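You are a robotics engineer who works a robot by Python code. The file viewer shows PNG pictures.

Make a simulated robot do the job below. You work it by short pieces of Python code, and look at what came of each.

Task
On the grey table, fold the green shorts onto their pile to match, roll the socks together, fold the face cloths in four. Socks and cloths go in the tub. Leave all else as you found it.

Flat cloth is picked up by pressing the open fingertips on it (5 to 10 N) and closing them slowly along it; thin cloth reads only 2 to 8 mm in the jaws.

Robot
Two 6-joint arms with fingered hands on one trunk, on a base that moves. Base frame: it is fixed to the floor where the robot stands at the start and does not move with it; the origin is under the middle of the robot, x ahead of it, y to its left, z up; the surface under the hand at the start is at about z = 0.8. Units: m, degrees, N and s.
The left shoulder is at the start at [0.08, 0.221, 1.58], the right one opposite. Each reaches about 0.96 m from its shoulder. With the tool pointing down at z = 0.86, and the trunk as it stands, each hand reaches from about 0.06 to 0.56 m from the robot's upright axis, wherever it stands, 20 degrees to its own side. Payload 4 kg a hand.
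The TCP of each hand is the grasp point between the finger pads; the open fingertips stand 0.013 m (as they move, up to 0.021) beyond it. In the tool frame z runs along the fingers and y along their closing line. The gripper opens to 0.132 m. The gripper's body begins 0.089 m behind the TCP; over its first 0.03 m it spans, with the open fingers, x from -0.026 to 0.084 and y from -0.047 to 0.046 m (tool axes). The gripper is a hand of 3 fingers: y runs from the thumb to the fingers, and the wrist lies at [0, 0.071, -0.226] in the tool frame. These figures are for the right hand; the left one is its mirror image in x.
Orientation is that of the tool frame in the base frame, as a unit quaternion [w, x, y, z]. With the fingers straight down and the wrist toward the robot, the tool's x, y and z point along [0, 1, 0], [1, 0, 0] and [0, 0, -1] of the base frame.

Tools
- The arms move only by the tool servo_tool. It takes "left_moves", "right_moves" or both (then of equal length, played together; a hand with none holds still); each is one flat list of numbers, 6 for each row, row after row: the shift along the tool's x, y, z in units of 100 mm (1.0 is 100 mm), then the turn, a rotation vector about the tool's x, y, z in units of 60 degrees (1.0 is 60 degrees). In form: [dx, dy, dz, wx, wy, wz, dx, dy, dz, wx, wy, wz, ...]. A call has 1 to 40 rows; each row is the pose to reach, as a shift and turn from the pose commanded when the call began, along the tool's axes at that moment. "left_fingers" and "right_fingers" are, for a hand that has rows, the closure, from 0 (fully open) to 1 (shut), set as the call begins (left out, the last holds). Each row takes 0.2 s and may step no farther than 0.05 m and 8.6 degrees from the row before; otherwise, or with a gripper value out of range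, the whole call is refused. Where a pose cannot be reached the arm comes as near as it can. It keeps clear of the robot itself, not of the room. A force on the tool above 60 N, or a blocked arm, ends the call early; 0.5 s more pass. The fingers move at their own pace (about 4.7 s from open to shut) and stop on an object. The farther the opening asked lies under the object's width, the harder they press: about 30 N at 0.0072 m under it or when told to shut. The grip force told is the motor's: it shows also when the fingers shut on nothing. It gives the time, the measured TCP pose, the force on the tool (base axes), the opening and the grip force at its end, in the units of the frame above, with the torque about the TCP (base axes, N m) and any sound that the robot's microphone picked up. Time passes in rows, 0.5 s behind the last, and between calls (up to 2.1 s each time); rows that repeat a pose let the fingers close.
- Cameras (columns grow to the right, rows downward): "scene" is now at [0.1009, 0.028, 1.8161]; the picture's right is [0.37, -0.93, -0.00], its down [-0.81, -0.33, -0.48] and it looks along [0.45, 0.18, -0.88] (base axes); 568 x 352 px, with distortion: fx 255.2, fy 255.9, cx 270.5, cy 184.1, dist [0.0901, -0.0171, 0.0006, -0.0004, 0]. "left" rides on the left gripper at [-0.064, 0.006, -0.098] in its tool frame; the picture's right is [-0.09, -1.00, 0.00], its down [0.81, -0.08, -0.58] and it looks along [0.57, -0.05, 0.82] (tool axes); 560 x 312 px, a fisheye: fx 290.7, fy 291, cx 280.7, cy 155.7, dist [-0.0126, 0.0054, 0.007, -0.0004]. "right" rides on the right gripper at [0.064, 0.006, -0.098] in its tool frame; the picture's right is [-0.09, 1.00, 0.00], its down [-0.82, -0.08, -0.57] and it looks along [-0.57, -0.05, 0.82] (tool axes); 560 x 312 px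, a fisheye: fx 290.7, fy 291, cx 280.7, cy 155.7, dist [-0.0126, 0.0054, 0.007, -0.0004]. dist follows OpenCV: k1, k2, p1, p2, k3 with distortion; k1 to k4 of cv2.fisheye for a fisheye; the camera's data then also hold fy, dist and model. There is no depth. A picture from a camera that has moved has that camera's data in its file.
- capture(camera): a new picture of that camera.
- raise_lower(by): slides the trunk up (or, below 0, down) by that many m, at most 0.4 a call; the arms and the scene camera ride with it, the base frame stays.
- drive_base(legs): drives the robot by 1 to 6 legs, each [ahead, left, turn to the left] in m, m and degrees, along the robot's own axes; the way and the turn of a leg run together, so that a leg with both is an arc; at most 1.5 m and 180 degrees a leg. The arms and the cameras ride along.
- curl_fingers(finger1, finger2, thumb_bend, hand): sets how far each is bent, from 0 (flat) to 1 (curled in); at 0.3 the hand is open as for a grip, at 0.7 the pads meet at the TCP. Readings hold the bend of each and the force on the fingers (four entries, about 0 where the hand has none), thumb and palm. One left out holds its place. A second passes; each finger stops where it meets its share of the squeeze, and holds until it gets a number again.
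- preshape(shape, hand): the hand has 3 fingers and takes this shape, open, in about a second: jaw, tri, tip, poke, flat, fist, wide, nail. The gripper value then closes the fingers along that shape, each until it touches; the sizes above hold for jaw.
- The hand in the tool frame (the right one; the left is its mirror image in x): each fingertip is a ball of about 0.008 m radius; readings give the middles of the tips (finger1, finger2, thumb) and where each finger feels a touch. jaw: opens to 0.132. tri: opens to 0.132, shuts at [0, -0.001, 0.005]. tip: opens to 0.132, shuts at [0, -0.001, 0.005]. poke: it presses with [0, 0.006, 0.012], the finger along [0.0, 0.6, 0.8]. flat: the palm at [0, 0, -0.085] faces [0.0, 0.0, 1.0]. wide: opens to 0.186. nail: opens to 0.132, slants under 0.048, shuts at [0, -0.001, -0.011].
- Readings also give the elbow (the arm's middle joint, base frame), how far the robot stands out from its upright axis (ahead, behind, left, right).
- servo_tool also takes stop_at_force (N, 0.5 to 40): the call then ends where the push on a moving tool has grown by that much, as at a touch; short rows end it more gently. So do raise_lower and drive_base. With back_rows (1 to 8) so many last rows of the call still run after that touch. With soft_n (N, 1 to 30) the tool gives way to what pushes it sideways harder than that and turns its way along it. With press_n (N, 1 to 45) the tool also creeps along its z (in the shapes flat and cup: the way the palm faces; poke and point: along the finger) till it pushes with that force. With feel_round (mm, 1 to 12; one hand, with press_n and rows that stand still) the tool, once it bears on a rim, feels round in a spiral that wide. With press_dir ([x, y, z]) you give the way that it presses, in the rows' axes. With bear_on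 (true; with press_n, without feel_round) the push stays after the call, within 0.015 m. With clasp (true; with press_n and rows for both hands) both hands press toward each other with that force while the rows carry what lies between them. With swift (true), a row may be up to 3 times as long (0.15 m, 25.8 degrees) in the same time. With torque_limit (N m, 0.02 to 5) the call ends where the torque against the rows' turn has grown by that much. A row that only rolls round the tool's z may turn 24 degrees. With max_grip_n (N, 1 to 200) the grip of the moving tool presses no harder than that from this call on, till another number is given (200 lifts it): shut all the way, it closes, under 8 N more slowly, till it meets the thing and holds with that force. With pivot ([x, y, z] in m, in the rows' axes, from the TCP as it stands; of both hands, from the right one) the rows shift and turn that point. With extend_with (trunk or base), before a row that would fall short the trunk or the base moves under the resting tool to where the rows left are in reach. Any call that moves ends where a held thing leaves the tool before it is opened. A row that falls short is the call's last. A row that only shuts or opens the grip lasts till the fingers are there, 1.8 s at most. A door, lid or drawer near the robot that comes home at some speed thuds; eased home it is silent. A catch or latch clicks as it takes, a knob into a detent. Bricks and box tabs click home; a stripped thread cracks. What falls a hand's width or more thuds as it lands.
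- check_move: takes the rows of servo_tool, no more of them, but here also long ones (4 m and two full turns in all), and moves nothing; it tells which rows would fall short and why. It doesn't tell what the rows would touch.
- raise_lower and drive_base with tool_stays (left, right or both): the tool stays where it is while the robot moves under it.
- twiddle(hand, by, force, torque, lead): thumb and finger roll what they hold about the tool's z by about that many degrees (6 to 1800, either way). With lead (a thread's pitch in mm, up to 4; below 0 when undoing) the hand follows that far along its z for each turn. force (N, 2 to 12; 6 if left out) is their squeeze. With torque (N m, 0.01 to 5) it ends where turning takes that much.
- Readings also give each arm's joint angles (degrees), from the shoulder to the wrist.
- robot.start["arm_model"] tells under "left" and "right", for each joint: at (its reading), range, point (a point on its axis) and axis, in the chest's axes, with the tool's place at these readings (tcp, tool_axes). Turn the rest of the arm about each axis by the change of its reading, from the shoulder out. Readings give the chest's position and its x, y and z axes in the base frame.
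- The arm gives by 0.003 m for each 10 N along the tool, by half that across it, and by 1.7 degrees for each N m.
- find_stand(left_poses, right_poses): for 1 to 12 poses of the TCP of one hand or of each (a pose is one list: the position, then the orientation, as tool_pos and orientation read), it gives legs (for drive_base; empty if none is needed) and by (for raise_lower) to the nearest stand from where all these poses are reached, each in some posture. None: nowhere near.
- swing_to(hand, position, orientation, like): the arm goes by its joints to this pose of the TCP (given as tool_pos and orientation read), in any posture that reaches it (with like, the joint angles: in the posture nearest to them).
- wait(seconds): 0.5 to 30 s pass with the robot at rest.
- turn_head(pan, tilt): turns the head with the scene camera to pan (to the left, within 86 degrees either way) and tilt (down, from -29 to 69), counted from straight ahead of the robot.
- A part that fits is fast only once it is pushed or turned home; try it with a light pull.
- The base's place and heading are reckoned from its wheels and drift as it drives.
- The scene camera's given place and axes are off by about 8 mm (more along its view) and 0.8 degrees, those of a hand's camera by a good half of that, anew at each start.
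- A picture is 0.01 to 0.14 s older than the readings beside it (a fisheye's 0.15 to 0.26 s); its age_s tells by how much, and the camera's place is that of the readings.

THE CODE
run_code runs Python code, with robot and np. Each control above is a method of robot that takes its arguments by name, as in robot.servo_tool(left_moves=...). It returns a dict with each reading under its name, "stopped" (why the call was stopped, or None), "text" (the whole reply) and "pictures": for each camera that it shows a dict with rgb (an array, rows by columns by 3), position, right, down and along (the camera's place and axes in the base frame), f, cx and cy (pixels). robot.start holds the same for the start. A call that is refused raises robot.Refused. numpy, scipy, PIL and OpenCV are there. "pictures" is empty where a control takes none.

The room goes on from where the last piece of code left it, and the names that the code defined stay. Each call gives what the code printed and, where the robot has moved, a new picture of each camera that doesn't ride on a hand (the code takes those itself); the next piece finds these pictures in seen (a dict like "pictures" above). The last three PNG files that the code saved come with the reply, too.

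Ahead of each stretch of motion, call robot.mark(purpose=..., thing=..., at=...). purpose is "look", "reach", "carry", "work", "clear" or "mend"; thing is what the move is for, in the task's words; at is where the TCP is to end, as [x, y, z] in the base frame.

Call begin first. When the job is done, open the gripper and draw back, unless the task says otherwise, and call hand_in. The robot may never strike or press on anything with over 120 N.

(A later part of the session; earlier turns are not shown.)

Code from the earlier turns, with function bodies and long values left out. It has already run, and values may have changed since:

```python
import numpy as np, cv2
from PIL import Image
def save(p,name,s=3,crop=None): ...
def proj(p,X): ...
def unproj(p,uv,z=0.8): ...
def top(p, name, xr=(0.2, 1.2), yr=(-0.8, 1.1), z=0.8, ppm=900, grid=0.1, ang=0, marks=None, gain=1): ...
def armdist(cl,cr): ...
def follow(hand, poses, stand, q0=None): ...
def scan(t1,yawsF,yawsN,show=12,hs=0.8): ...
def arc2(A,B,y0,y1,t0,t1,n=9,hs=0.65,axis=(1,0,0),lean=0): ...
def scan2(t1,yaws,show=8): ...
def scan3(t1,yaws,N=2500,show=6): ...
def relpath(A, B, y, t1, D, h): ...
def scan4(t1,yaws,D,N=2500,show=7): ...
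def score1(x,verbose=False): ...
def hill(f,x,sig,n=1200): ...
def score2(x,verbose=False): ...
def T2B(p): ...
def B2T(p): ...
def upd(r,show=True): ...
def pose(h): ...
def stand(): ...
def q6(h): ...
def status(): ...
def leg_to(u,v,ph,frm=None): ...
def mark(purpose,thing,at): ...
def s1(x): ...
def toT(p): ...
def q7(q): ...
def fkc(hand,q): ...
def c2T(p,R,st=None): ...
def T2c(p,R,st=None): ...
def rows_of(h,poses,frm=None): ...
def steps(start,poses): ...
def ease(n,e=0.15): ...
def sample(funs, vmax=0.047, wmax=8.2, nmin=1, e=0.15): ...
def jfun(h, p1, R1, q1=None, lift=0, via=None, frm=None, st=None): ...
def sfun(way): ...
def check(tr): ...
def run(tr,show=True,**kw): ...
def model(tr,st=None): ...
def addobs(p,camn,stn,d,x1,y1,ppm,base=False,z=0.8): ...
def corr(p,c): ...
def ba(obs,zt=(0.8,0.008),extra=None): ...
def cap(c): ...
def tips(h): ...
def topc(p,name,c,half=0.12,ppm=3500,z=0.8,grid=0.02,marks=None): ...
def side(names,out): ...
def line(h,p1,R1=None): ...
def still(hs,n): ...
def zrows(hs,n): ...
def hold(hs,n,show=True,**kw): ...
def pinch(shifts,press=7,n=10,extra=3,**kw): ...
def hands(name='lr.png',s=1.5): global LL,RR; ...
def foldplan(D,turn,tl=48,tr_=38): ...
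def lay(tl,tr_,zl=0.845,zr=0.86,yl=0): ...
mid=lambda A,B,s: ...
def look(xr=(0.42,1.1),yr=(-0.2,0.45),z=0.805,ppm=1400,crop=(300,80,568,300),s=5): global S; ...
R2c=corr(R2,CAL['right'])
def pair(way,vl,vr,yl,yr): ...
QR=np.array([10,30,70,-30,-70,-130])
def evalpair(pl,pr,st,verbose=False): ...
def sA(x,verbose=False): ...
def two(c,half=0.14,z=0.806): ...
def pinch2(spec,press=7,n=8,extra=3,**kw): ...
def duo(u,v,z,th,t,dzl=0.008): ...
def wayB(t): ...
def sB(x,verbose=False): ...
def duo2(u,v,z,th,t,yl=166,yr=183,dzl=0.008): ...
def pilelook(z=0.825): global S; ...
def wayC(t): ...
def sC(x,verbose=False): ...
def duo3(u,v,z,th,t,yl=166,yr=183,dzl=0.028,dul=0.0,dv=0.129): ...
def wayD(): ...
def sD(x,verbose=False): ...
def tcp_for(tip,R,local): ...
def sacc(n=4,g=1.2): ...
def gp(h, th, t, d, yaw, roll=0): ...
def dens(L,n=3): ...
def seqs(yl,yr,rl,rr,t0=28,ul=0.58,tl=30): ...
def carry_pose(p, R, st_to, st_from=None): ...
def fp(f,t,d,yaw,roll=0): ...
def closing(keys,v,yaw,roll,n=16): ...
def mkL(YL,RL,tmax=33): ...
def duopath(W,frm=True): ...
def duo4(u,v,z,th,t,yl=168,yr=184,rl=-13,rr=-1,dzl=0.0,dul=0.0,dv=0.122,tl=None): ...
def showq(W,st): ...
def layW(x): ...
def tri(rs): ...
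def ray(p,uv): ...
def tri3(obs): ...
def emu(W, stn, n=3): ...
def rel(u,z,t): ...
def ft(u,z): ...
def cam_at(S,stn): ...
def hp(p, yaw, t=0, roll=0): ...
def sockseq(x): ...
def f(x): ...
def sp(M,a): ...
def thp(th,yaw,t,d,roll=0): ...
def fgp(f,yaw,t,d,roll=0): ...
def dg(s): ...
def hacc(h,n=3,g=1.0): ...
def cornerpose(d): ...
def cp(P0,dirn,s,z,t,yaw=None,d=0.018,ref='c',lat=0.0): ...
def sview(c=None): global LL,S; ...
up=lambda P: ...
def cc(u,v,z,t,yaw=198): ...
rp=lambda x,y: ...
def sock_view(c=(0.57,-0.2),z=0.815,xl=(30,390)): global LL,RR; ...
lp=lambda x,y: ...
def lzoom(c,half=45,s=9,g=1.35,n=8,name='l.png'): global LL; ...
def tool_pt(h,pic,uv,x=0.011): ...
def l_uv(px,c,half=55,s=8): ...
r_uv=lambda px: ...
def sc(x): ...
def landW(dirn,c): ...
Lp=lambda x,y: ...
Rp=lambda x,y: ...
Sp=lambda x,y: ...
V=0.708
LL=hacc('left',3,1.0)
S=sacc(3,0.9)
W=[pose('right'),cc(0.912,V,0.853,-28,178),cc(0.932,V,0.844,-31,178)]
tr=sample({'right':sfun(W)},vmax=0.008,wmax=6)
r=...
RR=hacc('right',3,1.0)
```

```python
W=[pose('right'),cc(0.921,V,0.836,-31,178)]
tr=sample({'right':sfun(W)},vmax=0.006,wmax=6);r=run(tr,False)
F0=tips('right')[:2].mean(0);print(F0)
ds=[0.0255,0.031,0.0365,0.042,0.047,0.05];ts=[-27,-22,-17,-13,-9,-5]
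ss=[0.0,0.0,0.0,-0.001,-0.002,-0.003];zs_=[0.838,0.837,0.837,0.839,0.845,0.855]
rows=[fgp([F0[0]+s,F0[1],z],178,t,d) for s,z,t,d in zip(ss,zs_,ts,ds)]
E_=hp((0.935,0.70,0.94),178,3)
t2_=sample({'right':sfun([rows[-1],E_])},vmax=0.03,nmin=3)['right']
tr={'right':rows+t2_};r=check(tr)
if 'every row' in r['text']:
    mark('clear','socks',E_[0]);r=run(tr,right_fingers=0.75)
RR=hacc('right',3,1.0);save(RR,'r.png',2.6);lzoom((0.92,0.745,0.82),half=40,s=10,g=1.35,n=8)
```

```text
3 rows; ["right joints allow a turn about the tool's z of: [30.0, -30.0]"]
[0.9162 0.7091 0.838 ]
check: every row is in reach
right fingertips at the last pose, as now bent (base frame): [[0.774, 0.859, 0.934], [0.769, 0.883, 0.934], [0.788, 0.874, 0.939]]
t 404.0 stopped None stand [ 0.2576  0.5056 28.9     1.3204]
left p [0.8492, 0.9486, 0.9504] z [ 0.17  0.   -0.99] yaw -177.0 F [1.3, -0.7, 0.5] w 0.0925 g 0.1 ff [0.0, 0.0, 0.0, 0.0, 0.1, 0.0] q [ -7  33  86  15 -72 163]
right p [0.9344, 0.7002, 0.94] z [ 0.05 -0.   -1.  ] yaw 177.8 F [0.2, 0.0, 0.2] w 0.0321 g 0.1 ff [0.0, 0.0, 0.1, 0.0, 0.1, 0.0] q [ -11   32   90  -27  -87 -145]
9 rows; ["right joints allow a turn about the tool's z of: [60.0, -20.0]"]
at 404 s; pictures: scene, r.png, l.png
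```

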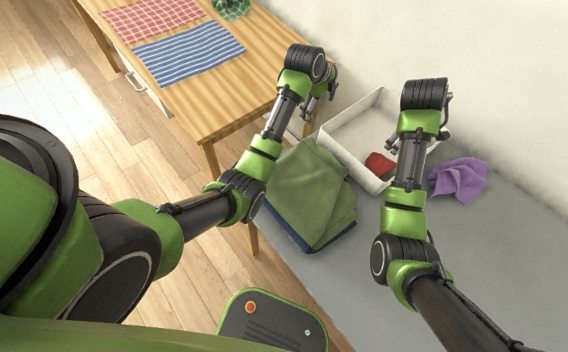

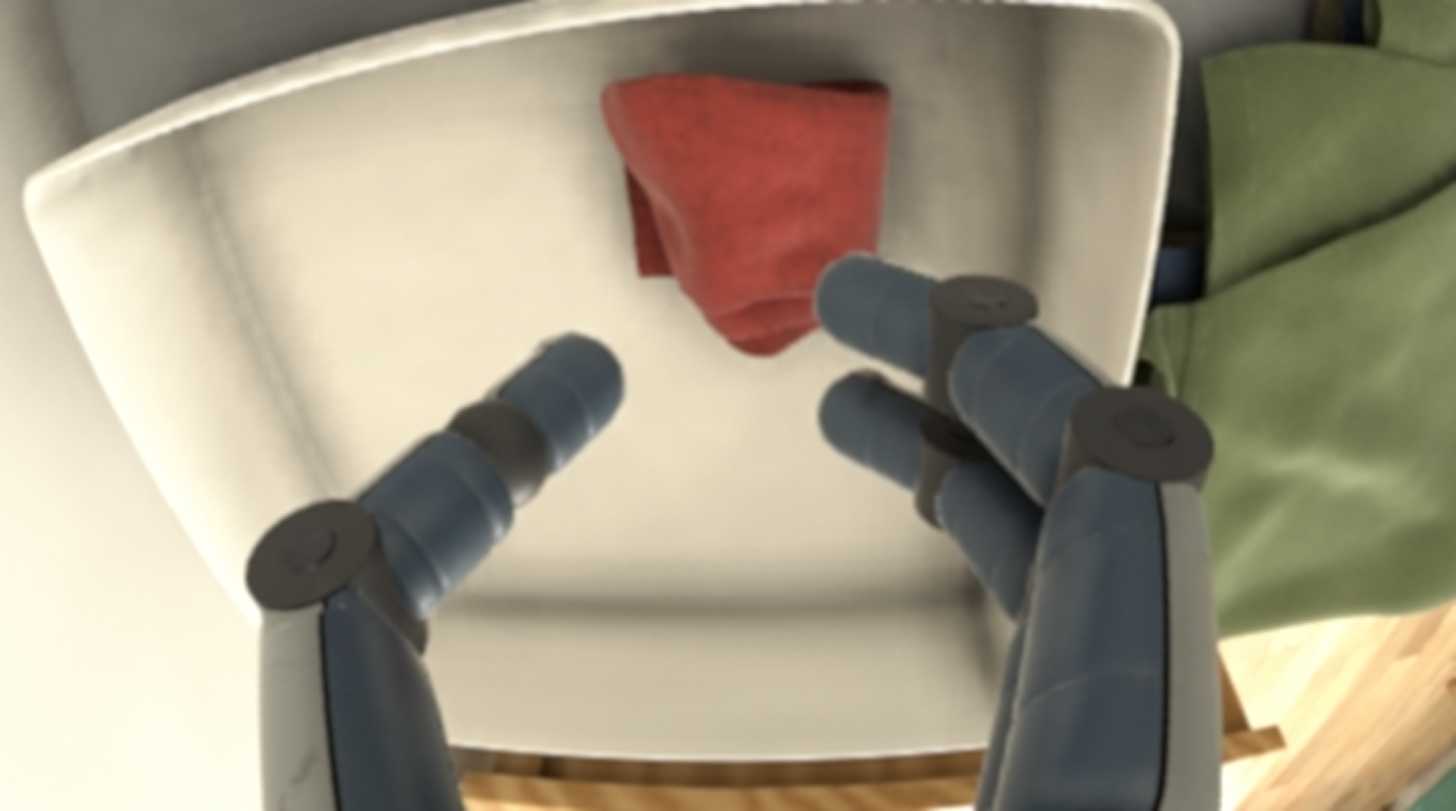

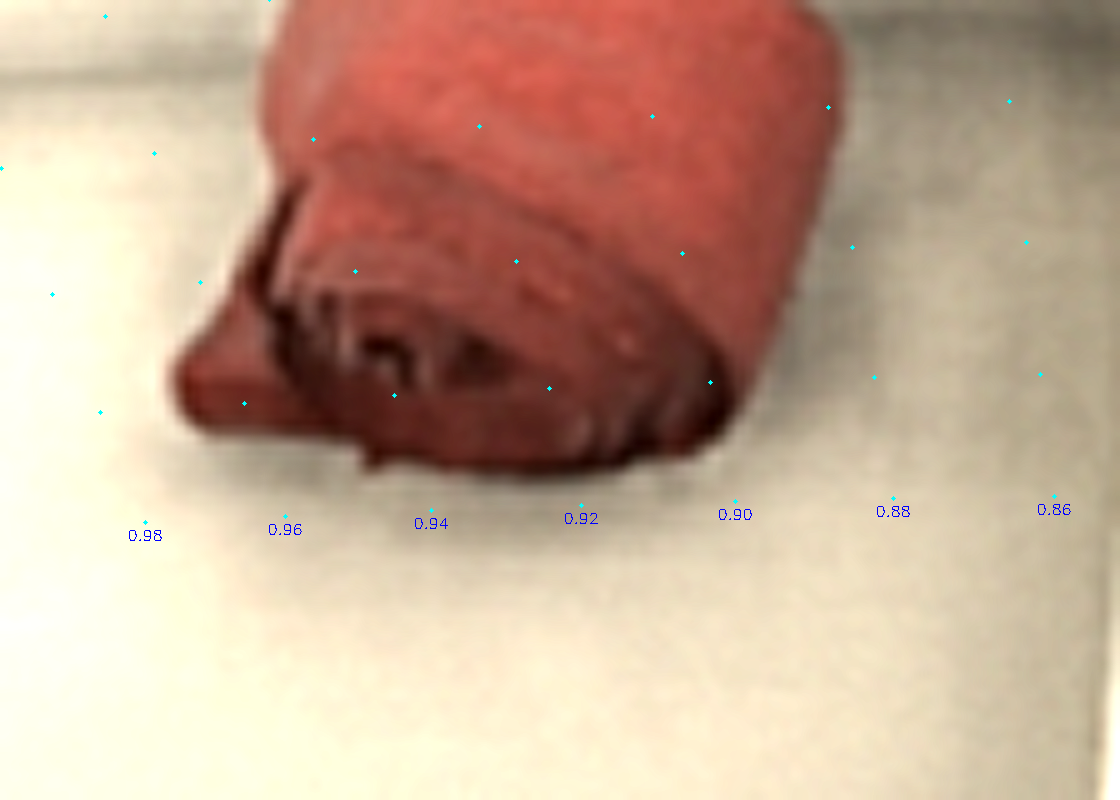

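```python
S=sacc(10,1.15)
def szoom(S,c,half=40,s=10,name='s.png',sharp=0.7):
    uv=proj(S,np.array([c]))[0];x,y=int(uv[0]),int(uv[1]);H,Wd=S['rgb'].shape[:2]
    x0,x1,y0,y1=max(0,x-int(half*1.3)),min(Wd,x+int(half*1.3)),max(0,y-half),min(H,y+half)
    im=cv2.resize(S['rgb'][y0:y1,x0:x1],None,fx=s,fy=s,interpolation=cv2.INTER_CUBIC);bl=cv2.GaussianBlur(im,(0,0),s*1.2)
    Image.fromarray(cv2.addWeighted(im,1+sharp,bl,-sharp,0)).save(name);return lambda px,py:[[x0+(px+0.5)/s-0.5,y0+(py+0.5)/s-0.5]]
SZ=szoom(S,(1.08,0.53,0.82),32,13)
top(S,'a.png',xr=(0.9,1.26),yr=(0.38,0.68),ppm=2400,grid=0.02,z=0.81)
R2z=szoom(R2c,(1.08,0.53,0.82),70,6,'r.png')
```

```text
at 404 s; pictures: s.png, a.png, r.png
```

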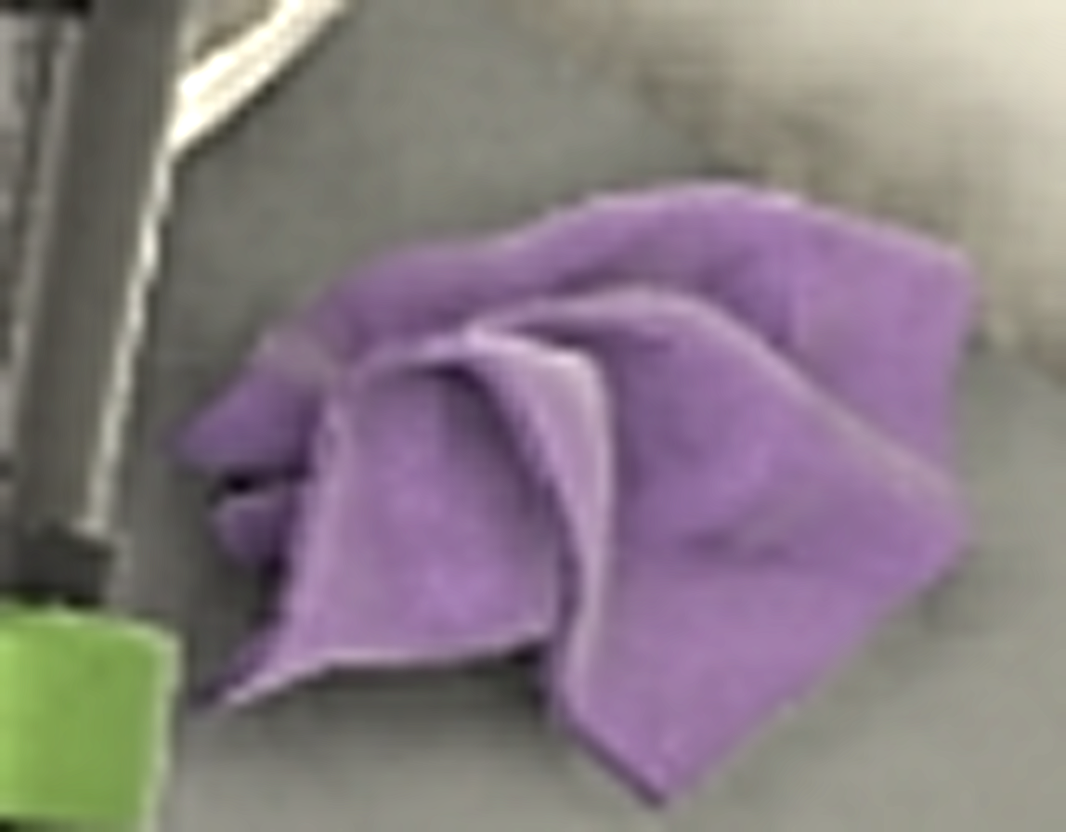

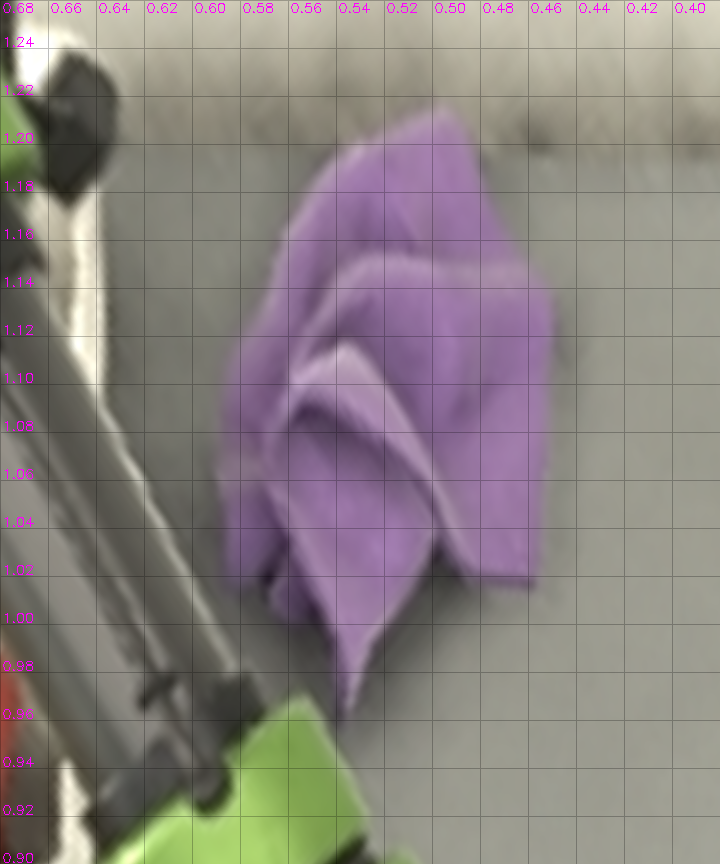

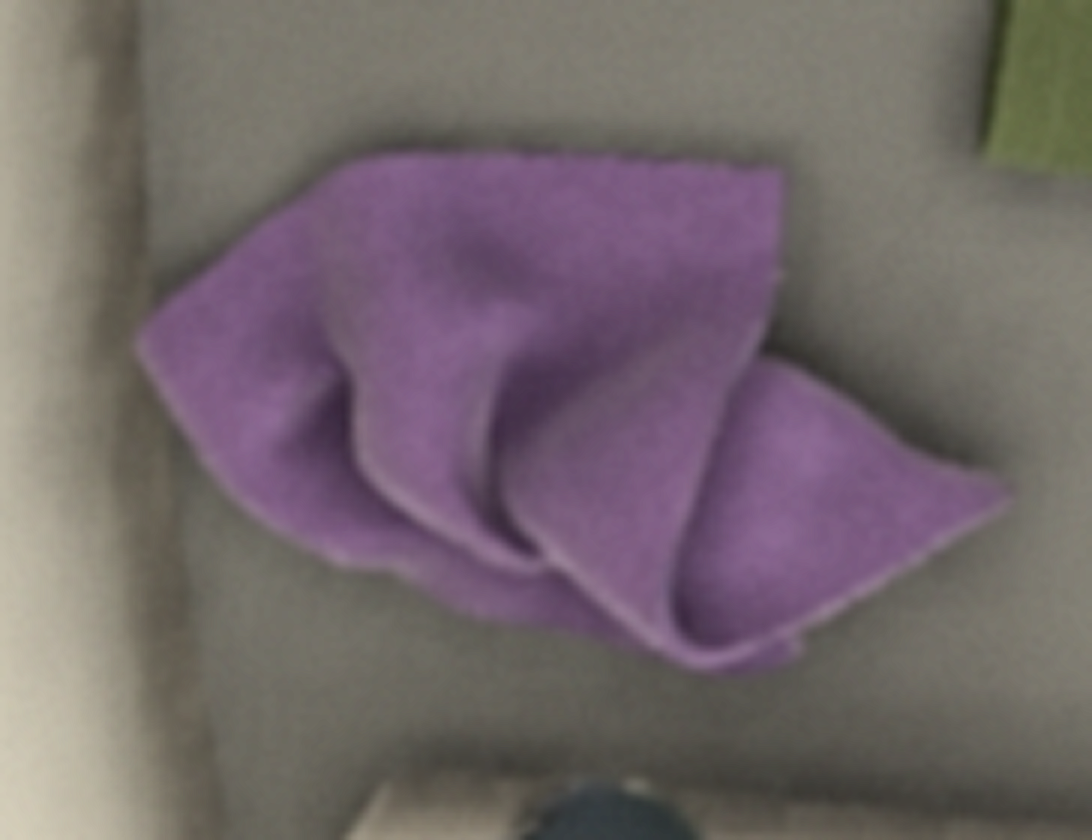

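```python
HV=hp((1.02,0.465,0.875),200,6)
W=[pose('right'),hp((0.975,0.58,0.945),188,6),HV]
tr=sample({'right':sfun(W)},vmax=0.04,wmax=7);model(tr);r=check(tr)
if 'every row' in r['text']:
    mark('reach','purple face cloth',(1.03,0.475,0.815));r=run(tr,right_fingers=0.8,max_grip_n=10)
RR=hacc('right',4,1.1);save(RR,'r.png',2.6);topc(RR,'a.png',(1.04,0.5),half=0.1,ppm=4000,marks=tips('right'),z=0.804,grid=0.02)
```

```text
right 8 margin -104.9 (array([  -9.,   23.,   90., -175.,  -85., -179.]), array([19., 31., 99., -0., 71., -6.])) zmin 0.875
check: right hand would fall short: row 5, 6, 7, 8 (row 5: joint 6 at its end (1 is at the shoulder); short by 0.004 m and 1.0 degrees; another posture of the arm reaches the last pose; with extend_with the robot looks for a place from which the rows are in reach)
right fingertips at the last pose, as now bent (base frame): [[0.894, 0.636, 0.868], [0.882, 0.657, 0.868], [0.93, 0.673, 0.874]]
at 404 s; pictures: scene, r.png, a.png
```

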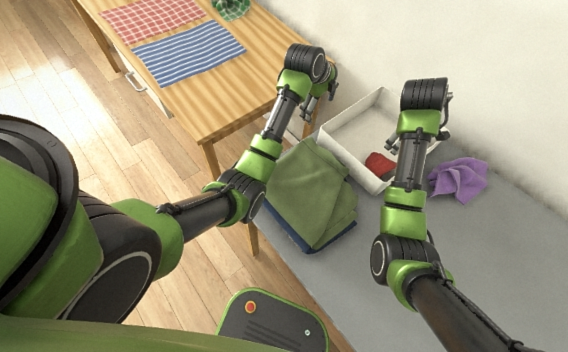

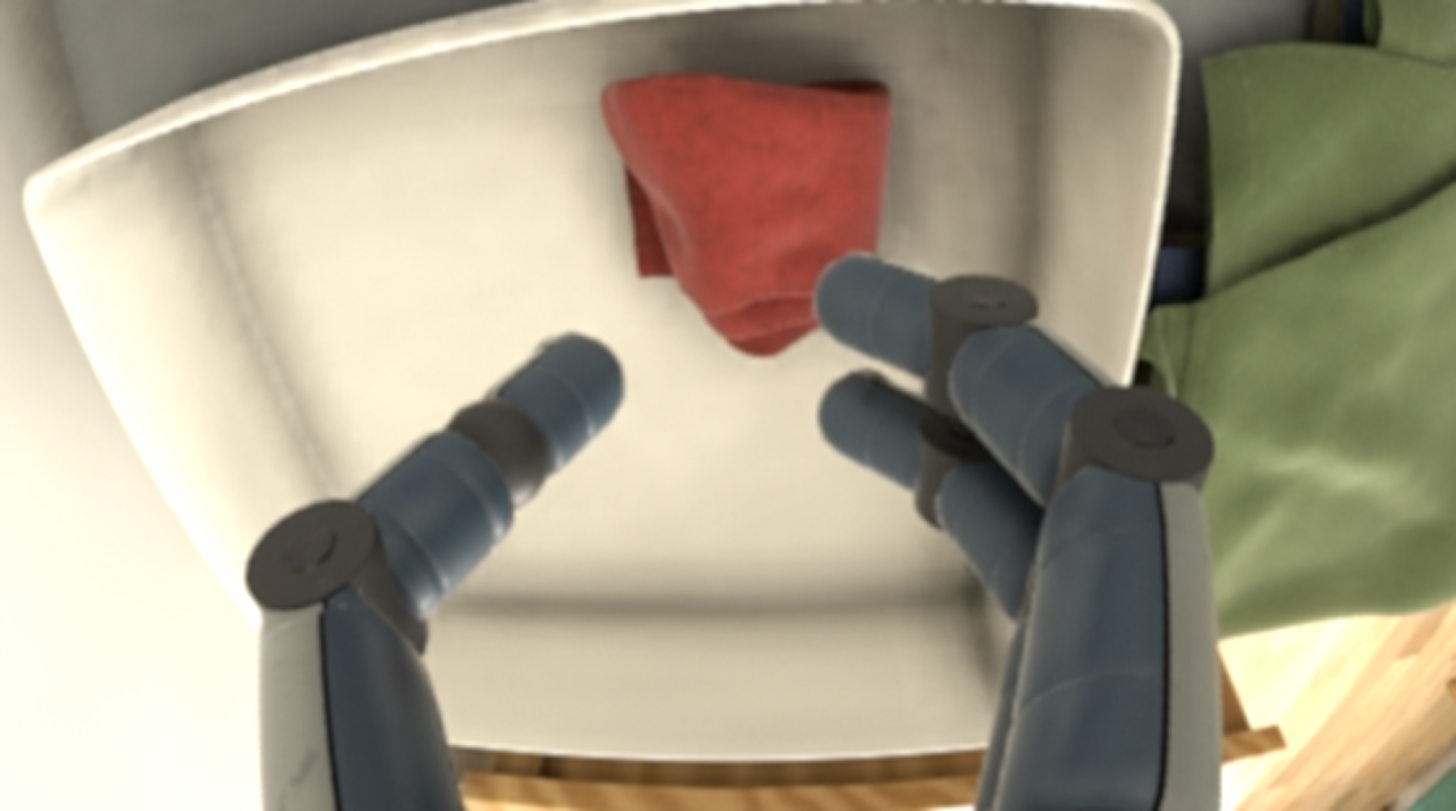

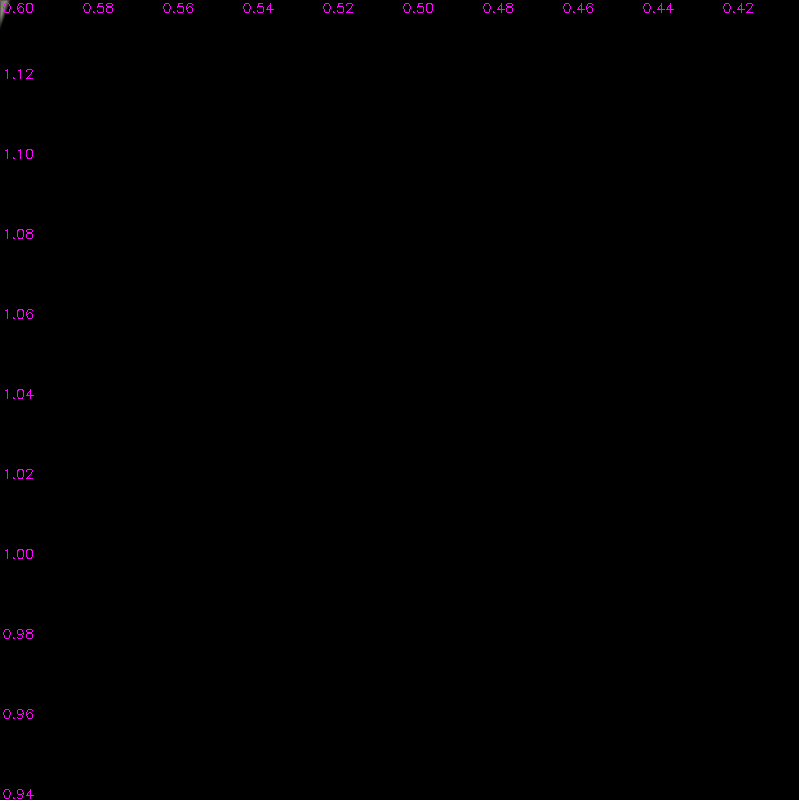

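```python
ST2=np.array([0.285,0.385,0,1.32])
print(follow('right',[hp((1.03,0.478,0.815),195,4)],ST2,QR)[:2])
leg=leg_to(*ST2[:3]);print(leg)
mark('reach','purple face cloth',(0.97,0.23,0.94))
r=upd(robot.drive_base(legs=[leg]))
r=upd(robot.turn_head(pan=0,tilt=58),False)
S=sacc(3,1.0);save(S,'s.png',2.4);LL=hacc('left',4,1.1);save(LL,'l.png',2.4);RR=hacc('right',4,1.1);save(RR,'r.png',2.4)
```

```text
(np.float64(5.611785334601148), array([[ -26.5456,   53.316 ,   27.6118,  -12.9825,  -38.2296, -161.3763]]))
[-0.003569981429430389, -0.12494845703149282, -28.9]
t 406.2 stopped None stand [0.2919 0.3826 1.1    1.3204]
left p [1.017, 0.5032, 0.9502] z [ 0.15 -0.08 -0.99] yaw 155.2 F [1.5, -1.3, 1.2] w 0.0925 g 0.0 ff [0.0, 0.0, 0.0, 0.1, 0.0, 0.0] q [ -7  33  86  15 -72 163]
right p [0.9759, 0.2437, 0.9403] z [ 0.04 -0.03 -1.  ] yaw 150.0 F [0.6, 0.0, 0.8] w 0.0321 g 0.1 ff [0.0, 0.0, 0.1, 0.1, 0.0, 0.0] q [ -11   32   90  -27  -87 -145]
at 407 s; pictures: scene, s.png, l.png, r.png
```

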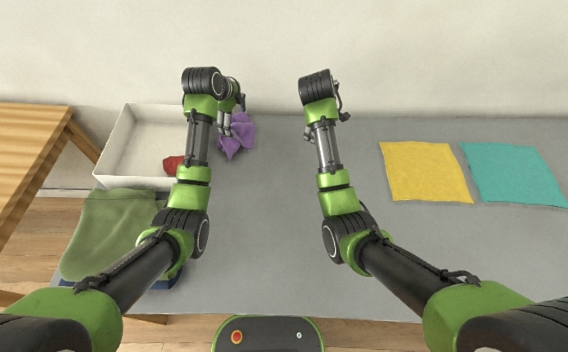

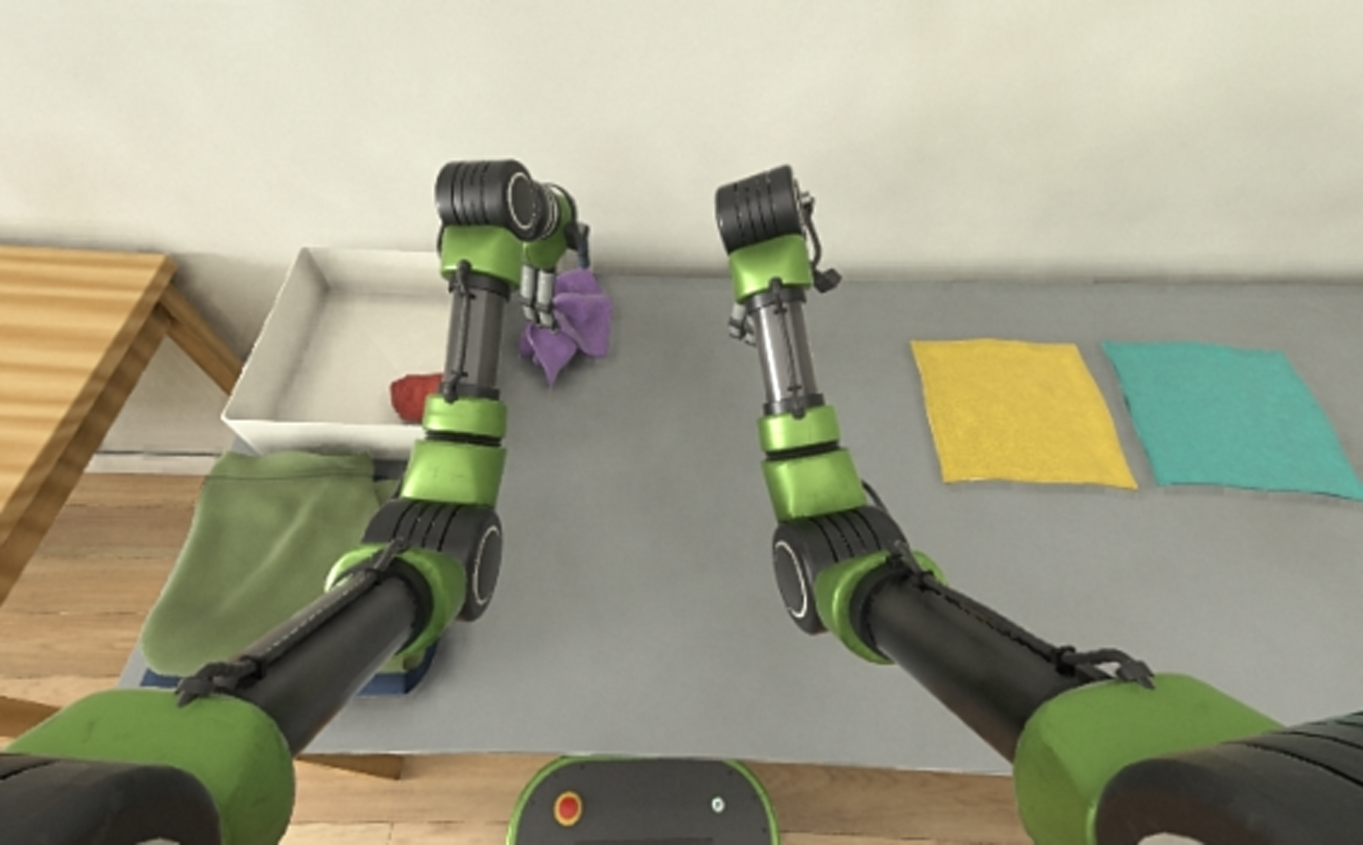

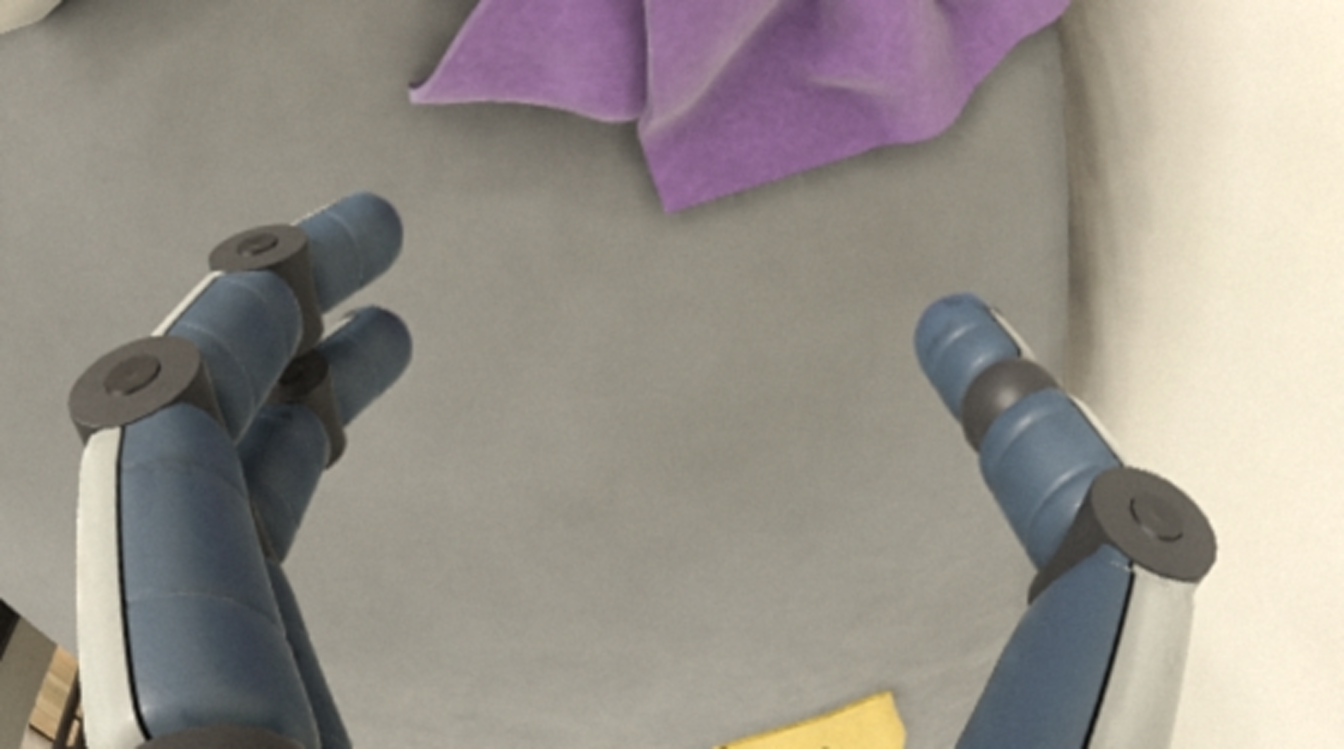

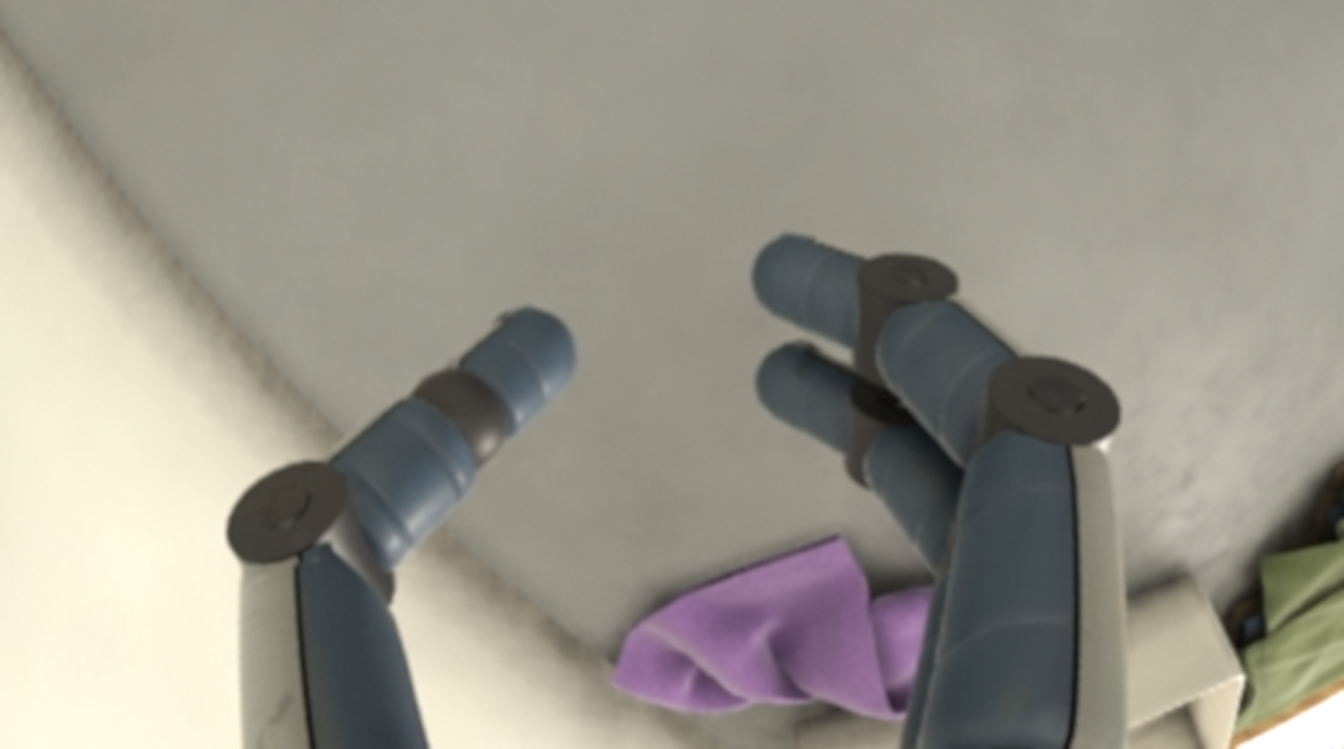

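```python
q24=lambda x,y:[[(x+0.5)/2.4-0.5,(y+0.5)/2.4-0.5]]
print('A',tri3([(LL,q24(668,212)),(RR,q24(839,535)),(S,q24(607,356))]))
print('C',tri3([(LL,q24(409,96)),(S,q24(553,388))]))
print('B',tri3([(LL,q24(1072,5)),(RR,q24(612,682))]))
print('A edge rise',tri3([(LL,q24(640,128)),(RR,q24(868,583))]))
print('AB bend',tri3([(LL,q24(950,128)),(RR,q24(640,622))]))
print('table edge',unproj(S,q24(400,752),0.8).round(3),unproj(S,q24(950,771),0.8).round(3))
for nm,pt in dict(y_nl=(944,481),y_nr=(1137,488),y_fl=(911,341),y_fr=(1076,344),t_nl=(1157,485),t_fl=(1102,342),t_fr=(1283,351)).items(): print(nm,unproj(S,q24(*pt),0.803).round(3))
```

```text
A (array([1.0258, 0.451 , 0.8023]), [0.0012, 0.0012, 0.0019])
C (array([0.9603, 0.5317, 0.8071]), [0.0027, 0.0027])
B (array([1.2027, 0.4882, 0.8177]), [0.0014, 0.0014])
A edge rise (array([1.0268, 0.4895, 0.808 ]), [0.0006, 0.0006])
AB bend (array([1.1452, 0.4472, 0.8107]), [0.0033, 0.0033])
table edge [[0.479 0.651 0.8  ]] [[0.463 0.063 0.8  ]]
y_nl [[ 0.81  -0.022  0.803]]
y_nr [[ 0.802 -0.269  0.803]]
y_fl [[ 1.061 -0.032  0.803]]
y_fr [[ 1.053 -0.28   0.803]]
t_nl [[ 0.807 -0.296  0.803]]
t_fl [[ 1.057 -0.32   0.803]]
t_fr [[ 1.037 -0.568  0.803]]
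at 407 s; pictures: none, as the robot has not moved
```

```python
GA=hp((1.038,0.473,0.8135),193,3)
HA=hp((1.032,0.468,0.845),193,4)
PLv=hp((0.84,0.60,0.945),160,5,-10)
fr=sfun([pose('right'),hp((1.005,0.37,0.915),175,5),HA])
fl=sfun([pose('left'),hp((0.90,0.575,0.955),158,7,-6),PLv])
tr=sample({'right':fr,'left':fl},vmax=0.04,wmax=7);model(tr)
dn=sample({'right':sfun([HA,GA])},vmax=0.012,nmin=3)['right']
print(follow('right',tr['right']+dn,stand(),q6('right'))[1][-1].round())
r=check({'right':tr['right']+dn,'left':tr['left']+[PLv]*len(dn)})
```

```text
right 8 margin 10.0 (array([ -25.,   33.,   44.,  -27.,  -85., -162.]), array([ -13.,   47.,   86.,  -12.,  -49., -145.])) zmin 0.845
left 8 margin 7.0 (array([ -5.,  14.,  90.,  17., -92., 163.]), array([  8.,  31., 117.,  27., -74., 165.])) zmin 0.945
armdist 0.101
[ -25.   53.   27.  -15.  -40. -159.]
check: every row is in reach
left fingertips at the last pose, as now bent (base frame): [[0.653, 0.774, 0.932], [0.648, 0.751, 0.937], [0.758, 0.747, 0.946]]
right fingertips at the last pose, as now bent (base frame): [[0.906, 0.649, 0.808], [0.896, 0.671, 0.808], [0.946, 0.681, 0.811]]
at 407 s; pictures: scene
```

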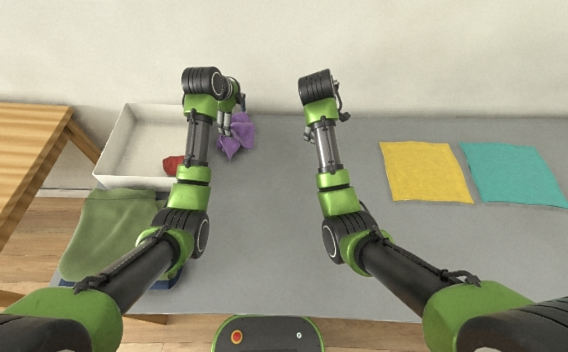

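```python
mark('reach','purple face cloth',GA[0])
r=run(tr,False,right_fingers=0.8,left_fingers=0.6,max_grip_n=10)
RR=hacc('right',2,1.1);topc(RR,'a.png',(1.04,0.48),half=0.08,ppm=4500,marks=tips('right'),z=0.803,grid=0.02)
r=run({'right':dn})
print(tips('right').round(4))
RR=hacc('right',2,1.1);save(RR,'r.png',2.6,(60,0,460,260))
```

```text
8 rows; ["left joints allow a turn about the tool's z of: [60.0, 0.0]", "right joints allow a turn about the tool's z of: [50.0, 0.0]"]
t 411.3 stopped None stand [0.2919 0.3822 1.     1.3205]
left p [0.839, 0.6009, 0.9453] z [ 0.02 -0.19 -0.98] yaw 160.0 F [0.3, -0.6, 0.1] w 0.0535 g 0.0 ff [0.0, 0.0, 0.0, 0.1, 0.1, 0.1] q [  8  13 118  27 -92 166]
right p [1.0388, 0.4727, 0.8157] z [ 0.06  0.01 -1.  ] yaw -167.0 F [-1.0, -1.5, 5.1] w 0.0253 g 0.0 ff [0.1, 2.3, 0.1, 0.0, 0.0, 0.1] q [ -25   50   35  -13  -43 -160]
3 rows; ["right joints allow a turn about the tool's z of: [20.0, 0.0]"]
[[1.0214 0.4565 0.8095]
 [1.0157 0.4802 0.8091]
 [1.0603 0.4782 0.8124]]
at 411 s; pictures: scene, a.png, r.png
```

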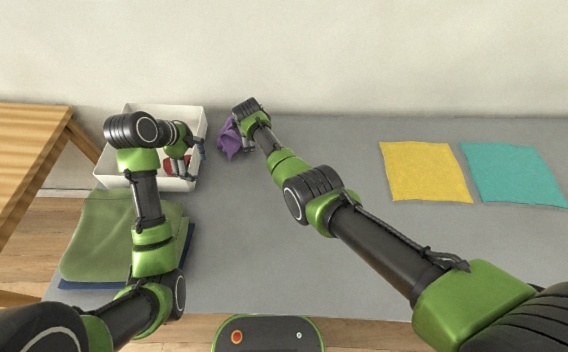

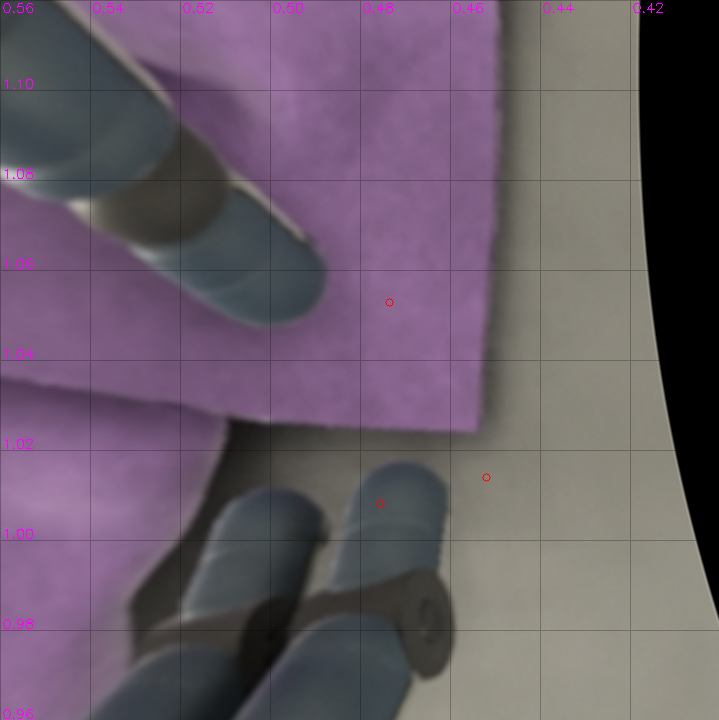

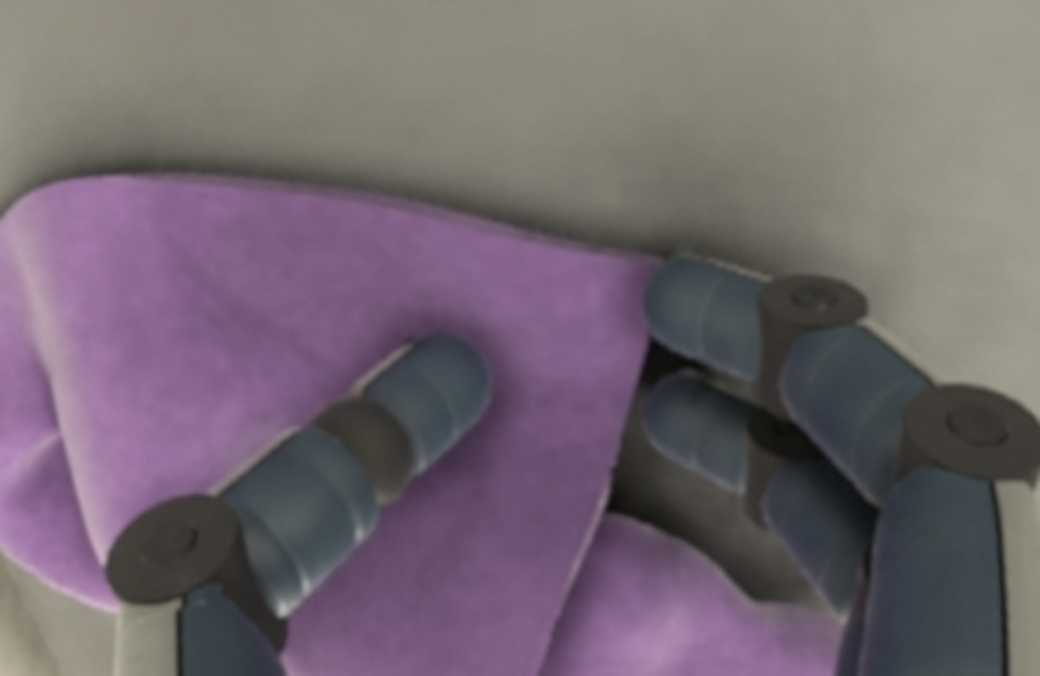

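```python
r=pinch({'right':-0.012},press=6,n=5,extra=2,max_grip_n=10)
print(tips('right').round(4))
RR=hacc('right',2,1.2);save(RR,'r.png',2.6,(60,0,460,260))
```

```text
t 413.0 stopped None stand [0.2919 0.3822 1.1    1.3204]
left p [0.8394, 0.6012, 0.9449] z [ 0.02 -0.19 -0.98] yaw 160.0 F [0.3, -1.2, -0.2] w 0.0535 g 0.1 ff [0.0, 0.0, 0.0, 0.0, 0.0, 0.1] q [  8  13 118  27 -92 166]
right p [1.0522, 0.4767, 0.8159] z [ 0.06  0.01 -1.  ] yaw -167.0 F [-0.2, -0.9, 6.1] w 0.0 g 10.2 ff [0.0, 0.1, 0.0, 0.0, 0.0, 0.1] q [ -25   57   21  -15  -36 -158]
[[1.0465 0.4633 0.8097]
 [1.0422 0.4867 0.8087]
 [1.0618 0.4786 0.8129]]
at 413 s; pictures: scene, r.png
```

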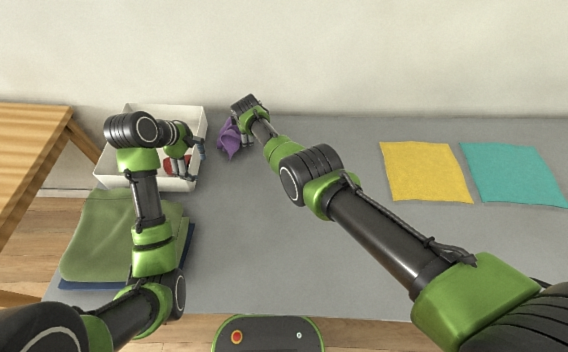

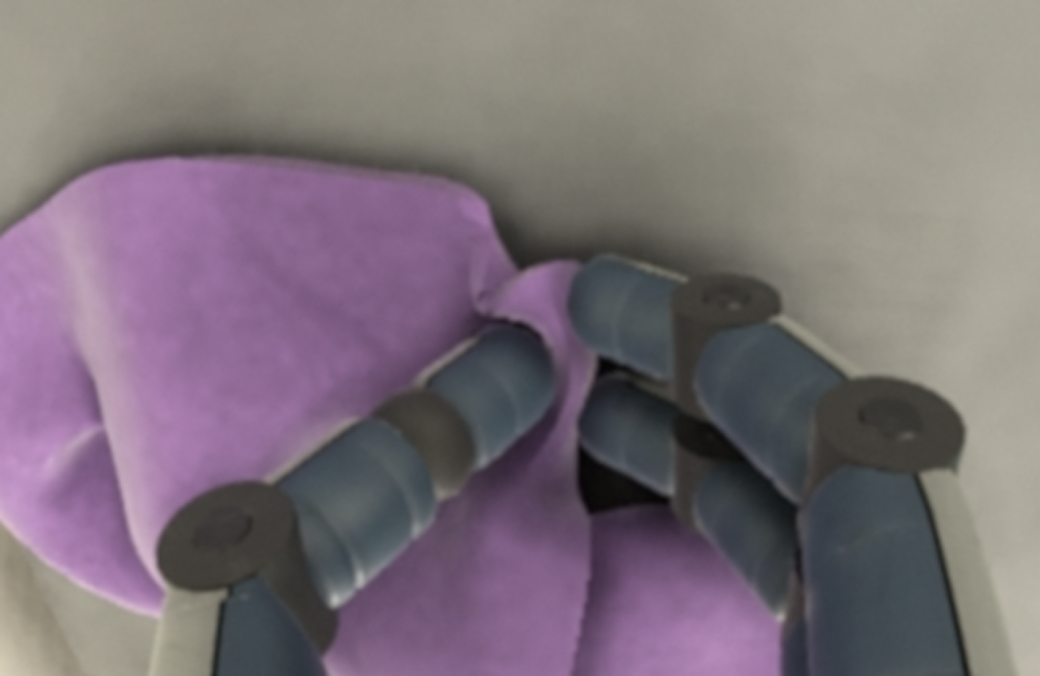

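```python
W=[pose('right'),hp((1.025,0.445,0.90),188,12),hp((0.975,0.39,1.03),182,30),hp((0.94,0.35,1.16),180,48)]
tr=sample({'right':sfun(W)},vmax=0.045,wmax=7.5);model(tr);r=check(tr)
if 'every row' in r['text']:
    mark('work','purple face cloth',W[-1][0]);r=run(tr)
    S=sacc(3,1.1);SZ=szoom(S,(0.94,0.36,0.98),75,5.5);LL=hacc('left',3,1.1);save(LL,'l.png',2.2);RR=hacc('right',2,1.1);save(RR,'r.png',2.2)
```

```text
right 10 margin 8.6 (array([ -27.,   23.,   39.,  -32.,  -65., -163.]), array([ -25.,   49.,  124.,  -16.,  -44., -158.])) zmin 0.838
check: every row is in reach
right fingertips at the last pose, as now bent (base frame): [[0.852, 0.518, 1.148], [0.848, 0.541, 1.149], [0.861, 0.532, 1.164]]
t 415.7 stopped None stand [0.2919 0.3822 1.1    1.3204]
left p [0.8398, 0.6009, 0.9449] z [ 0.02 -0.19 -0.98] yaw 160.0 F [0.5, -0.8, 0.3] w 0.0535 g 0.0 ff [0.1, 0.1, 0.1, 0.0, 0.0, 0.0] q [  8  13 118  27 -92 166]
right p [0.94, 0.3491, 1.1592] z [ 0.74 -0.   -0.67] yaw 179.9 F [-0.3, -1.5, -1.8] w 0.0 g 9.2 ff [0.0, 0.0, 0.0, 0.1, 0.1, 0.0] q [ -27   23  125  -31  -64 -164]
10 rows; ["right joints allow a turn about the tool's z of: [90.0, 0.0]"]
at 420 s; pictures: scene, s.png, l.png, r.png
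```

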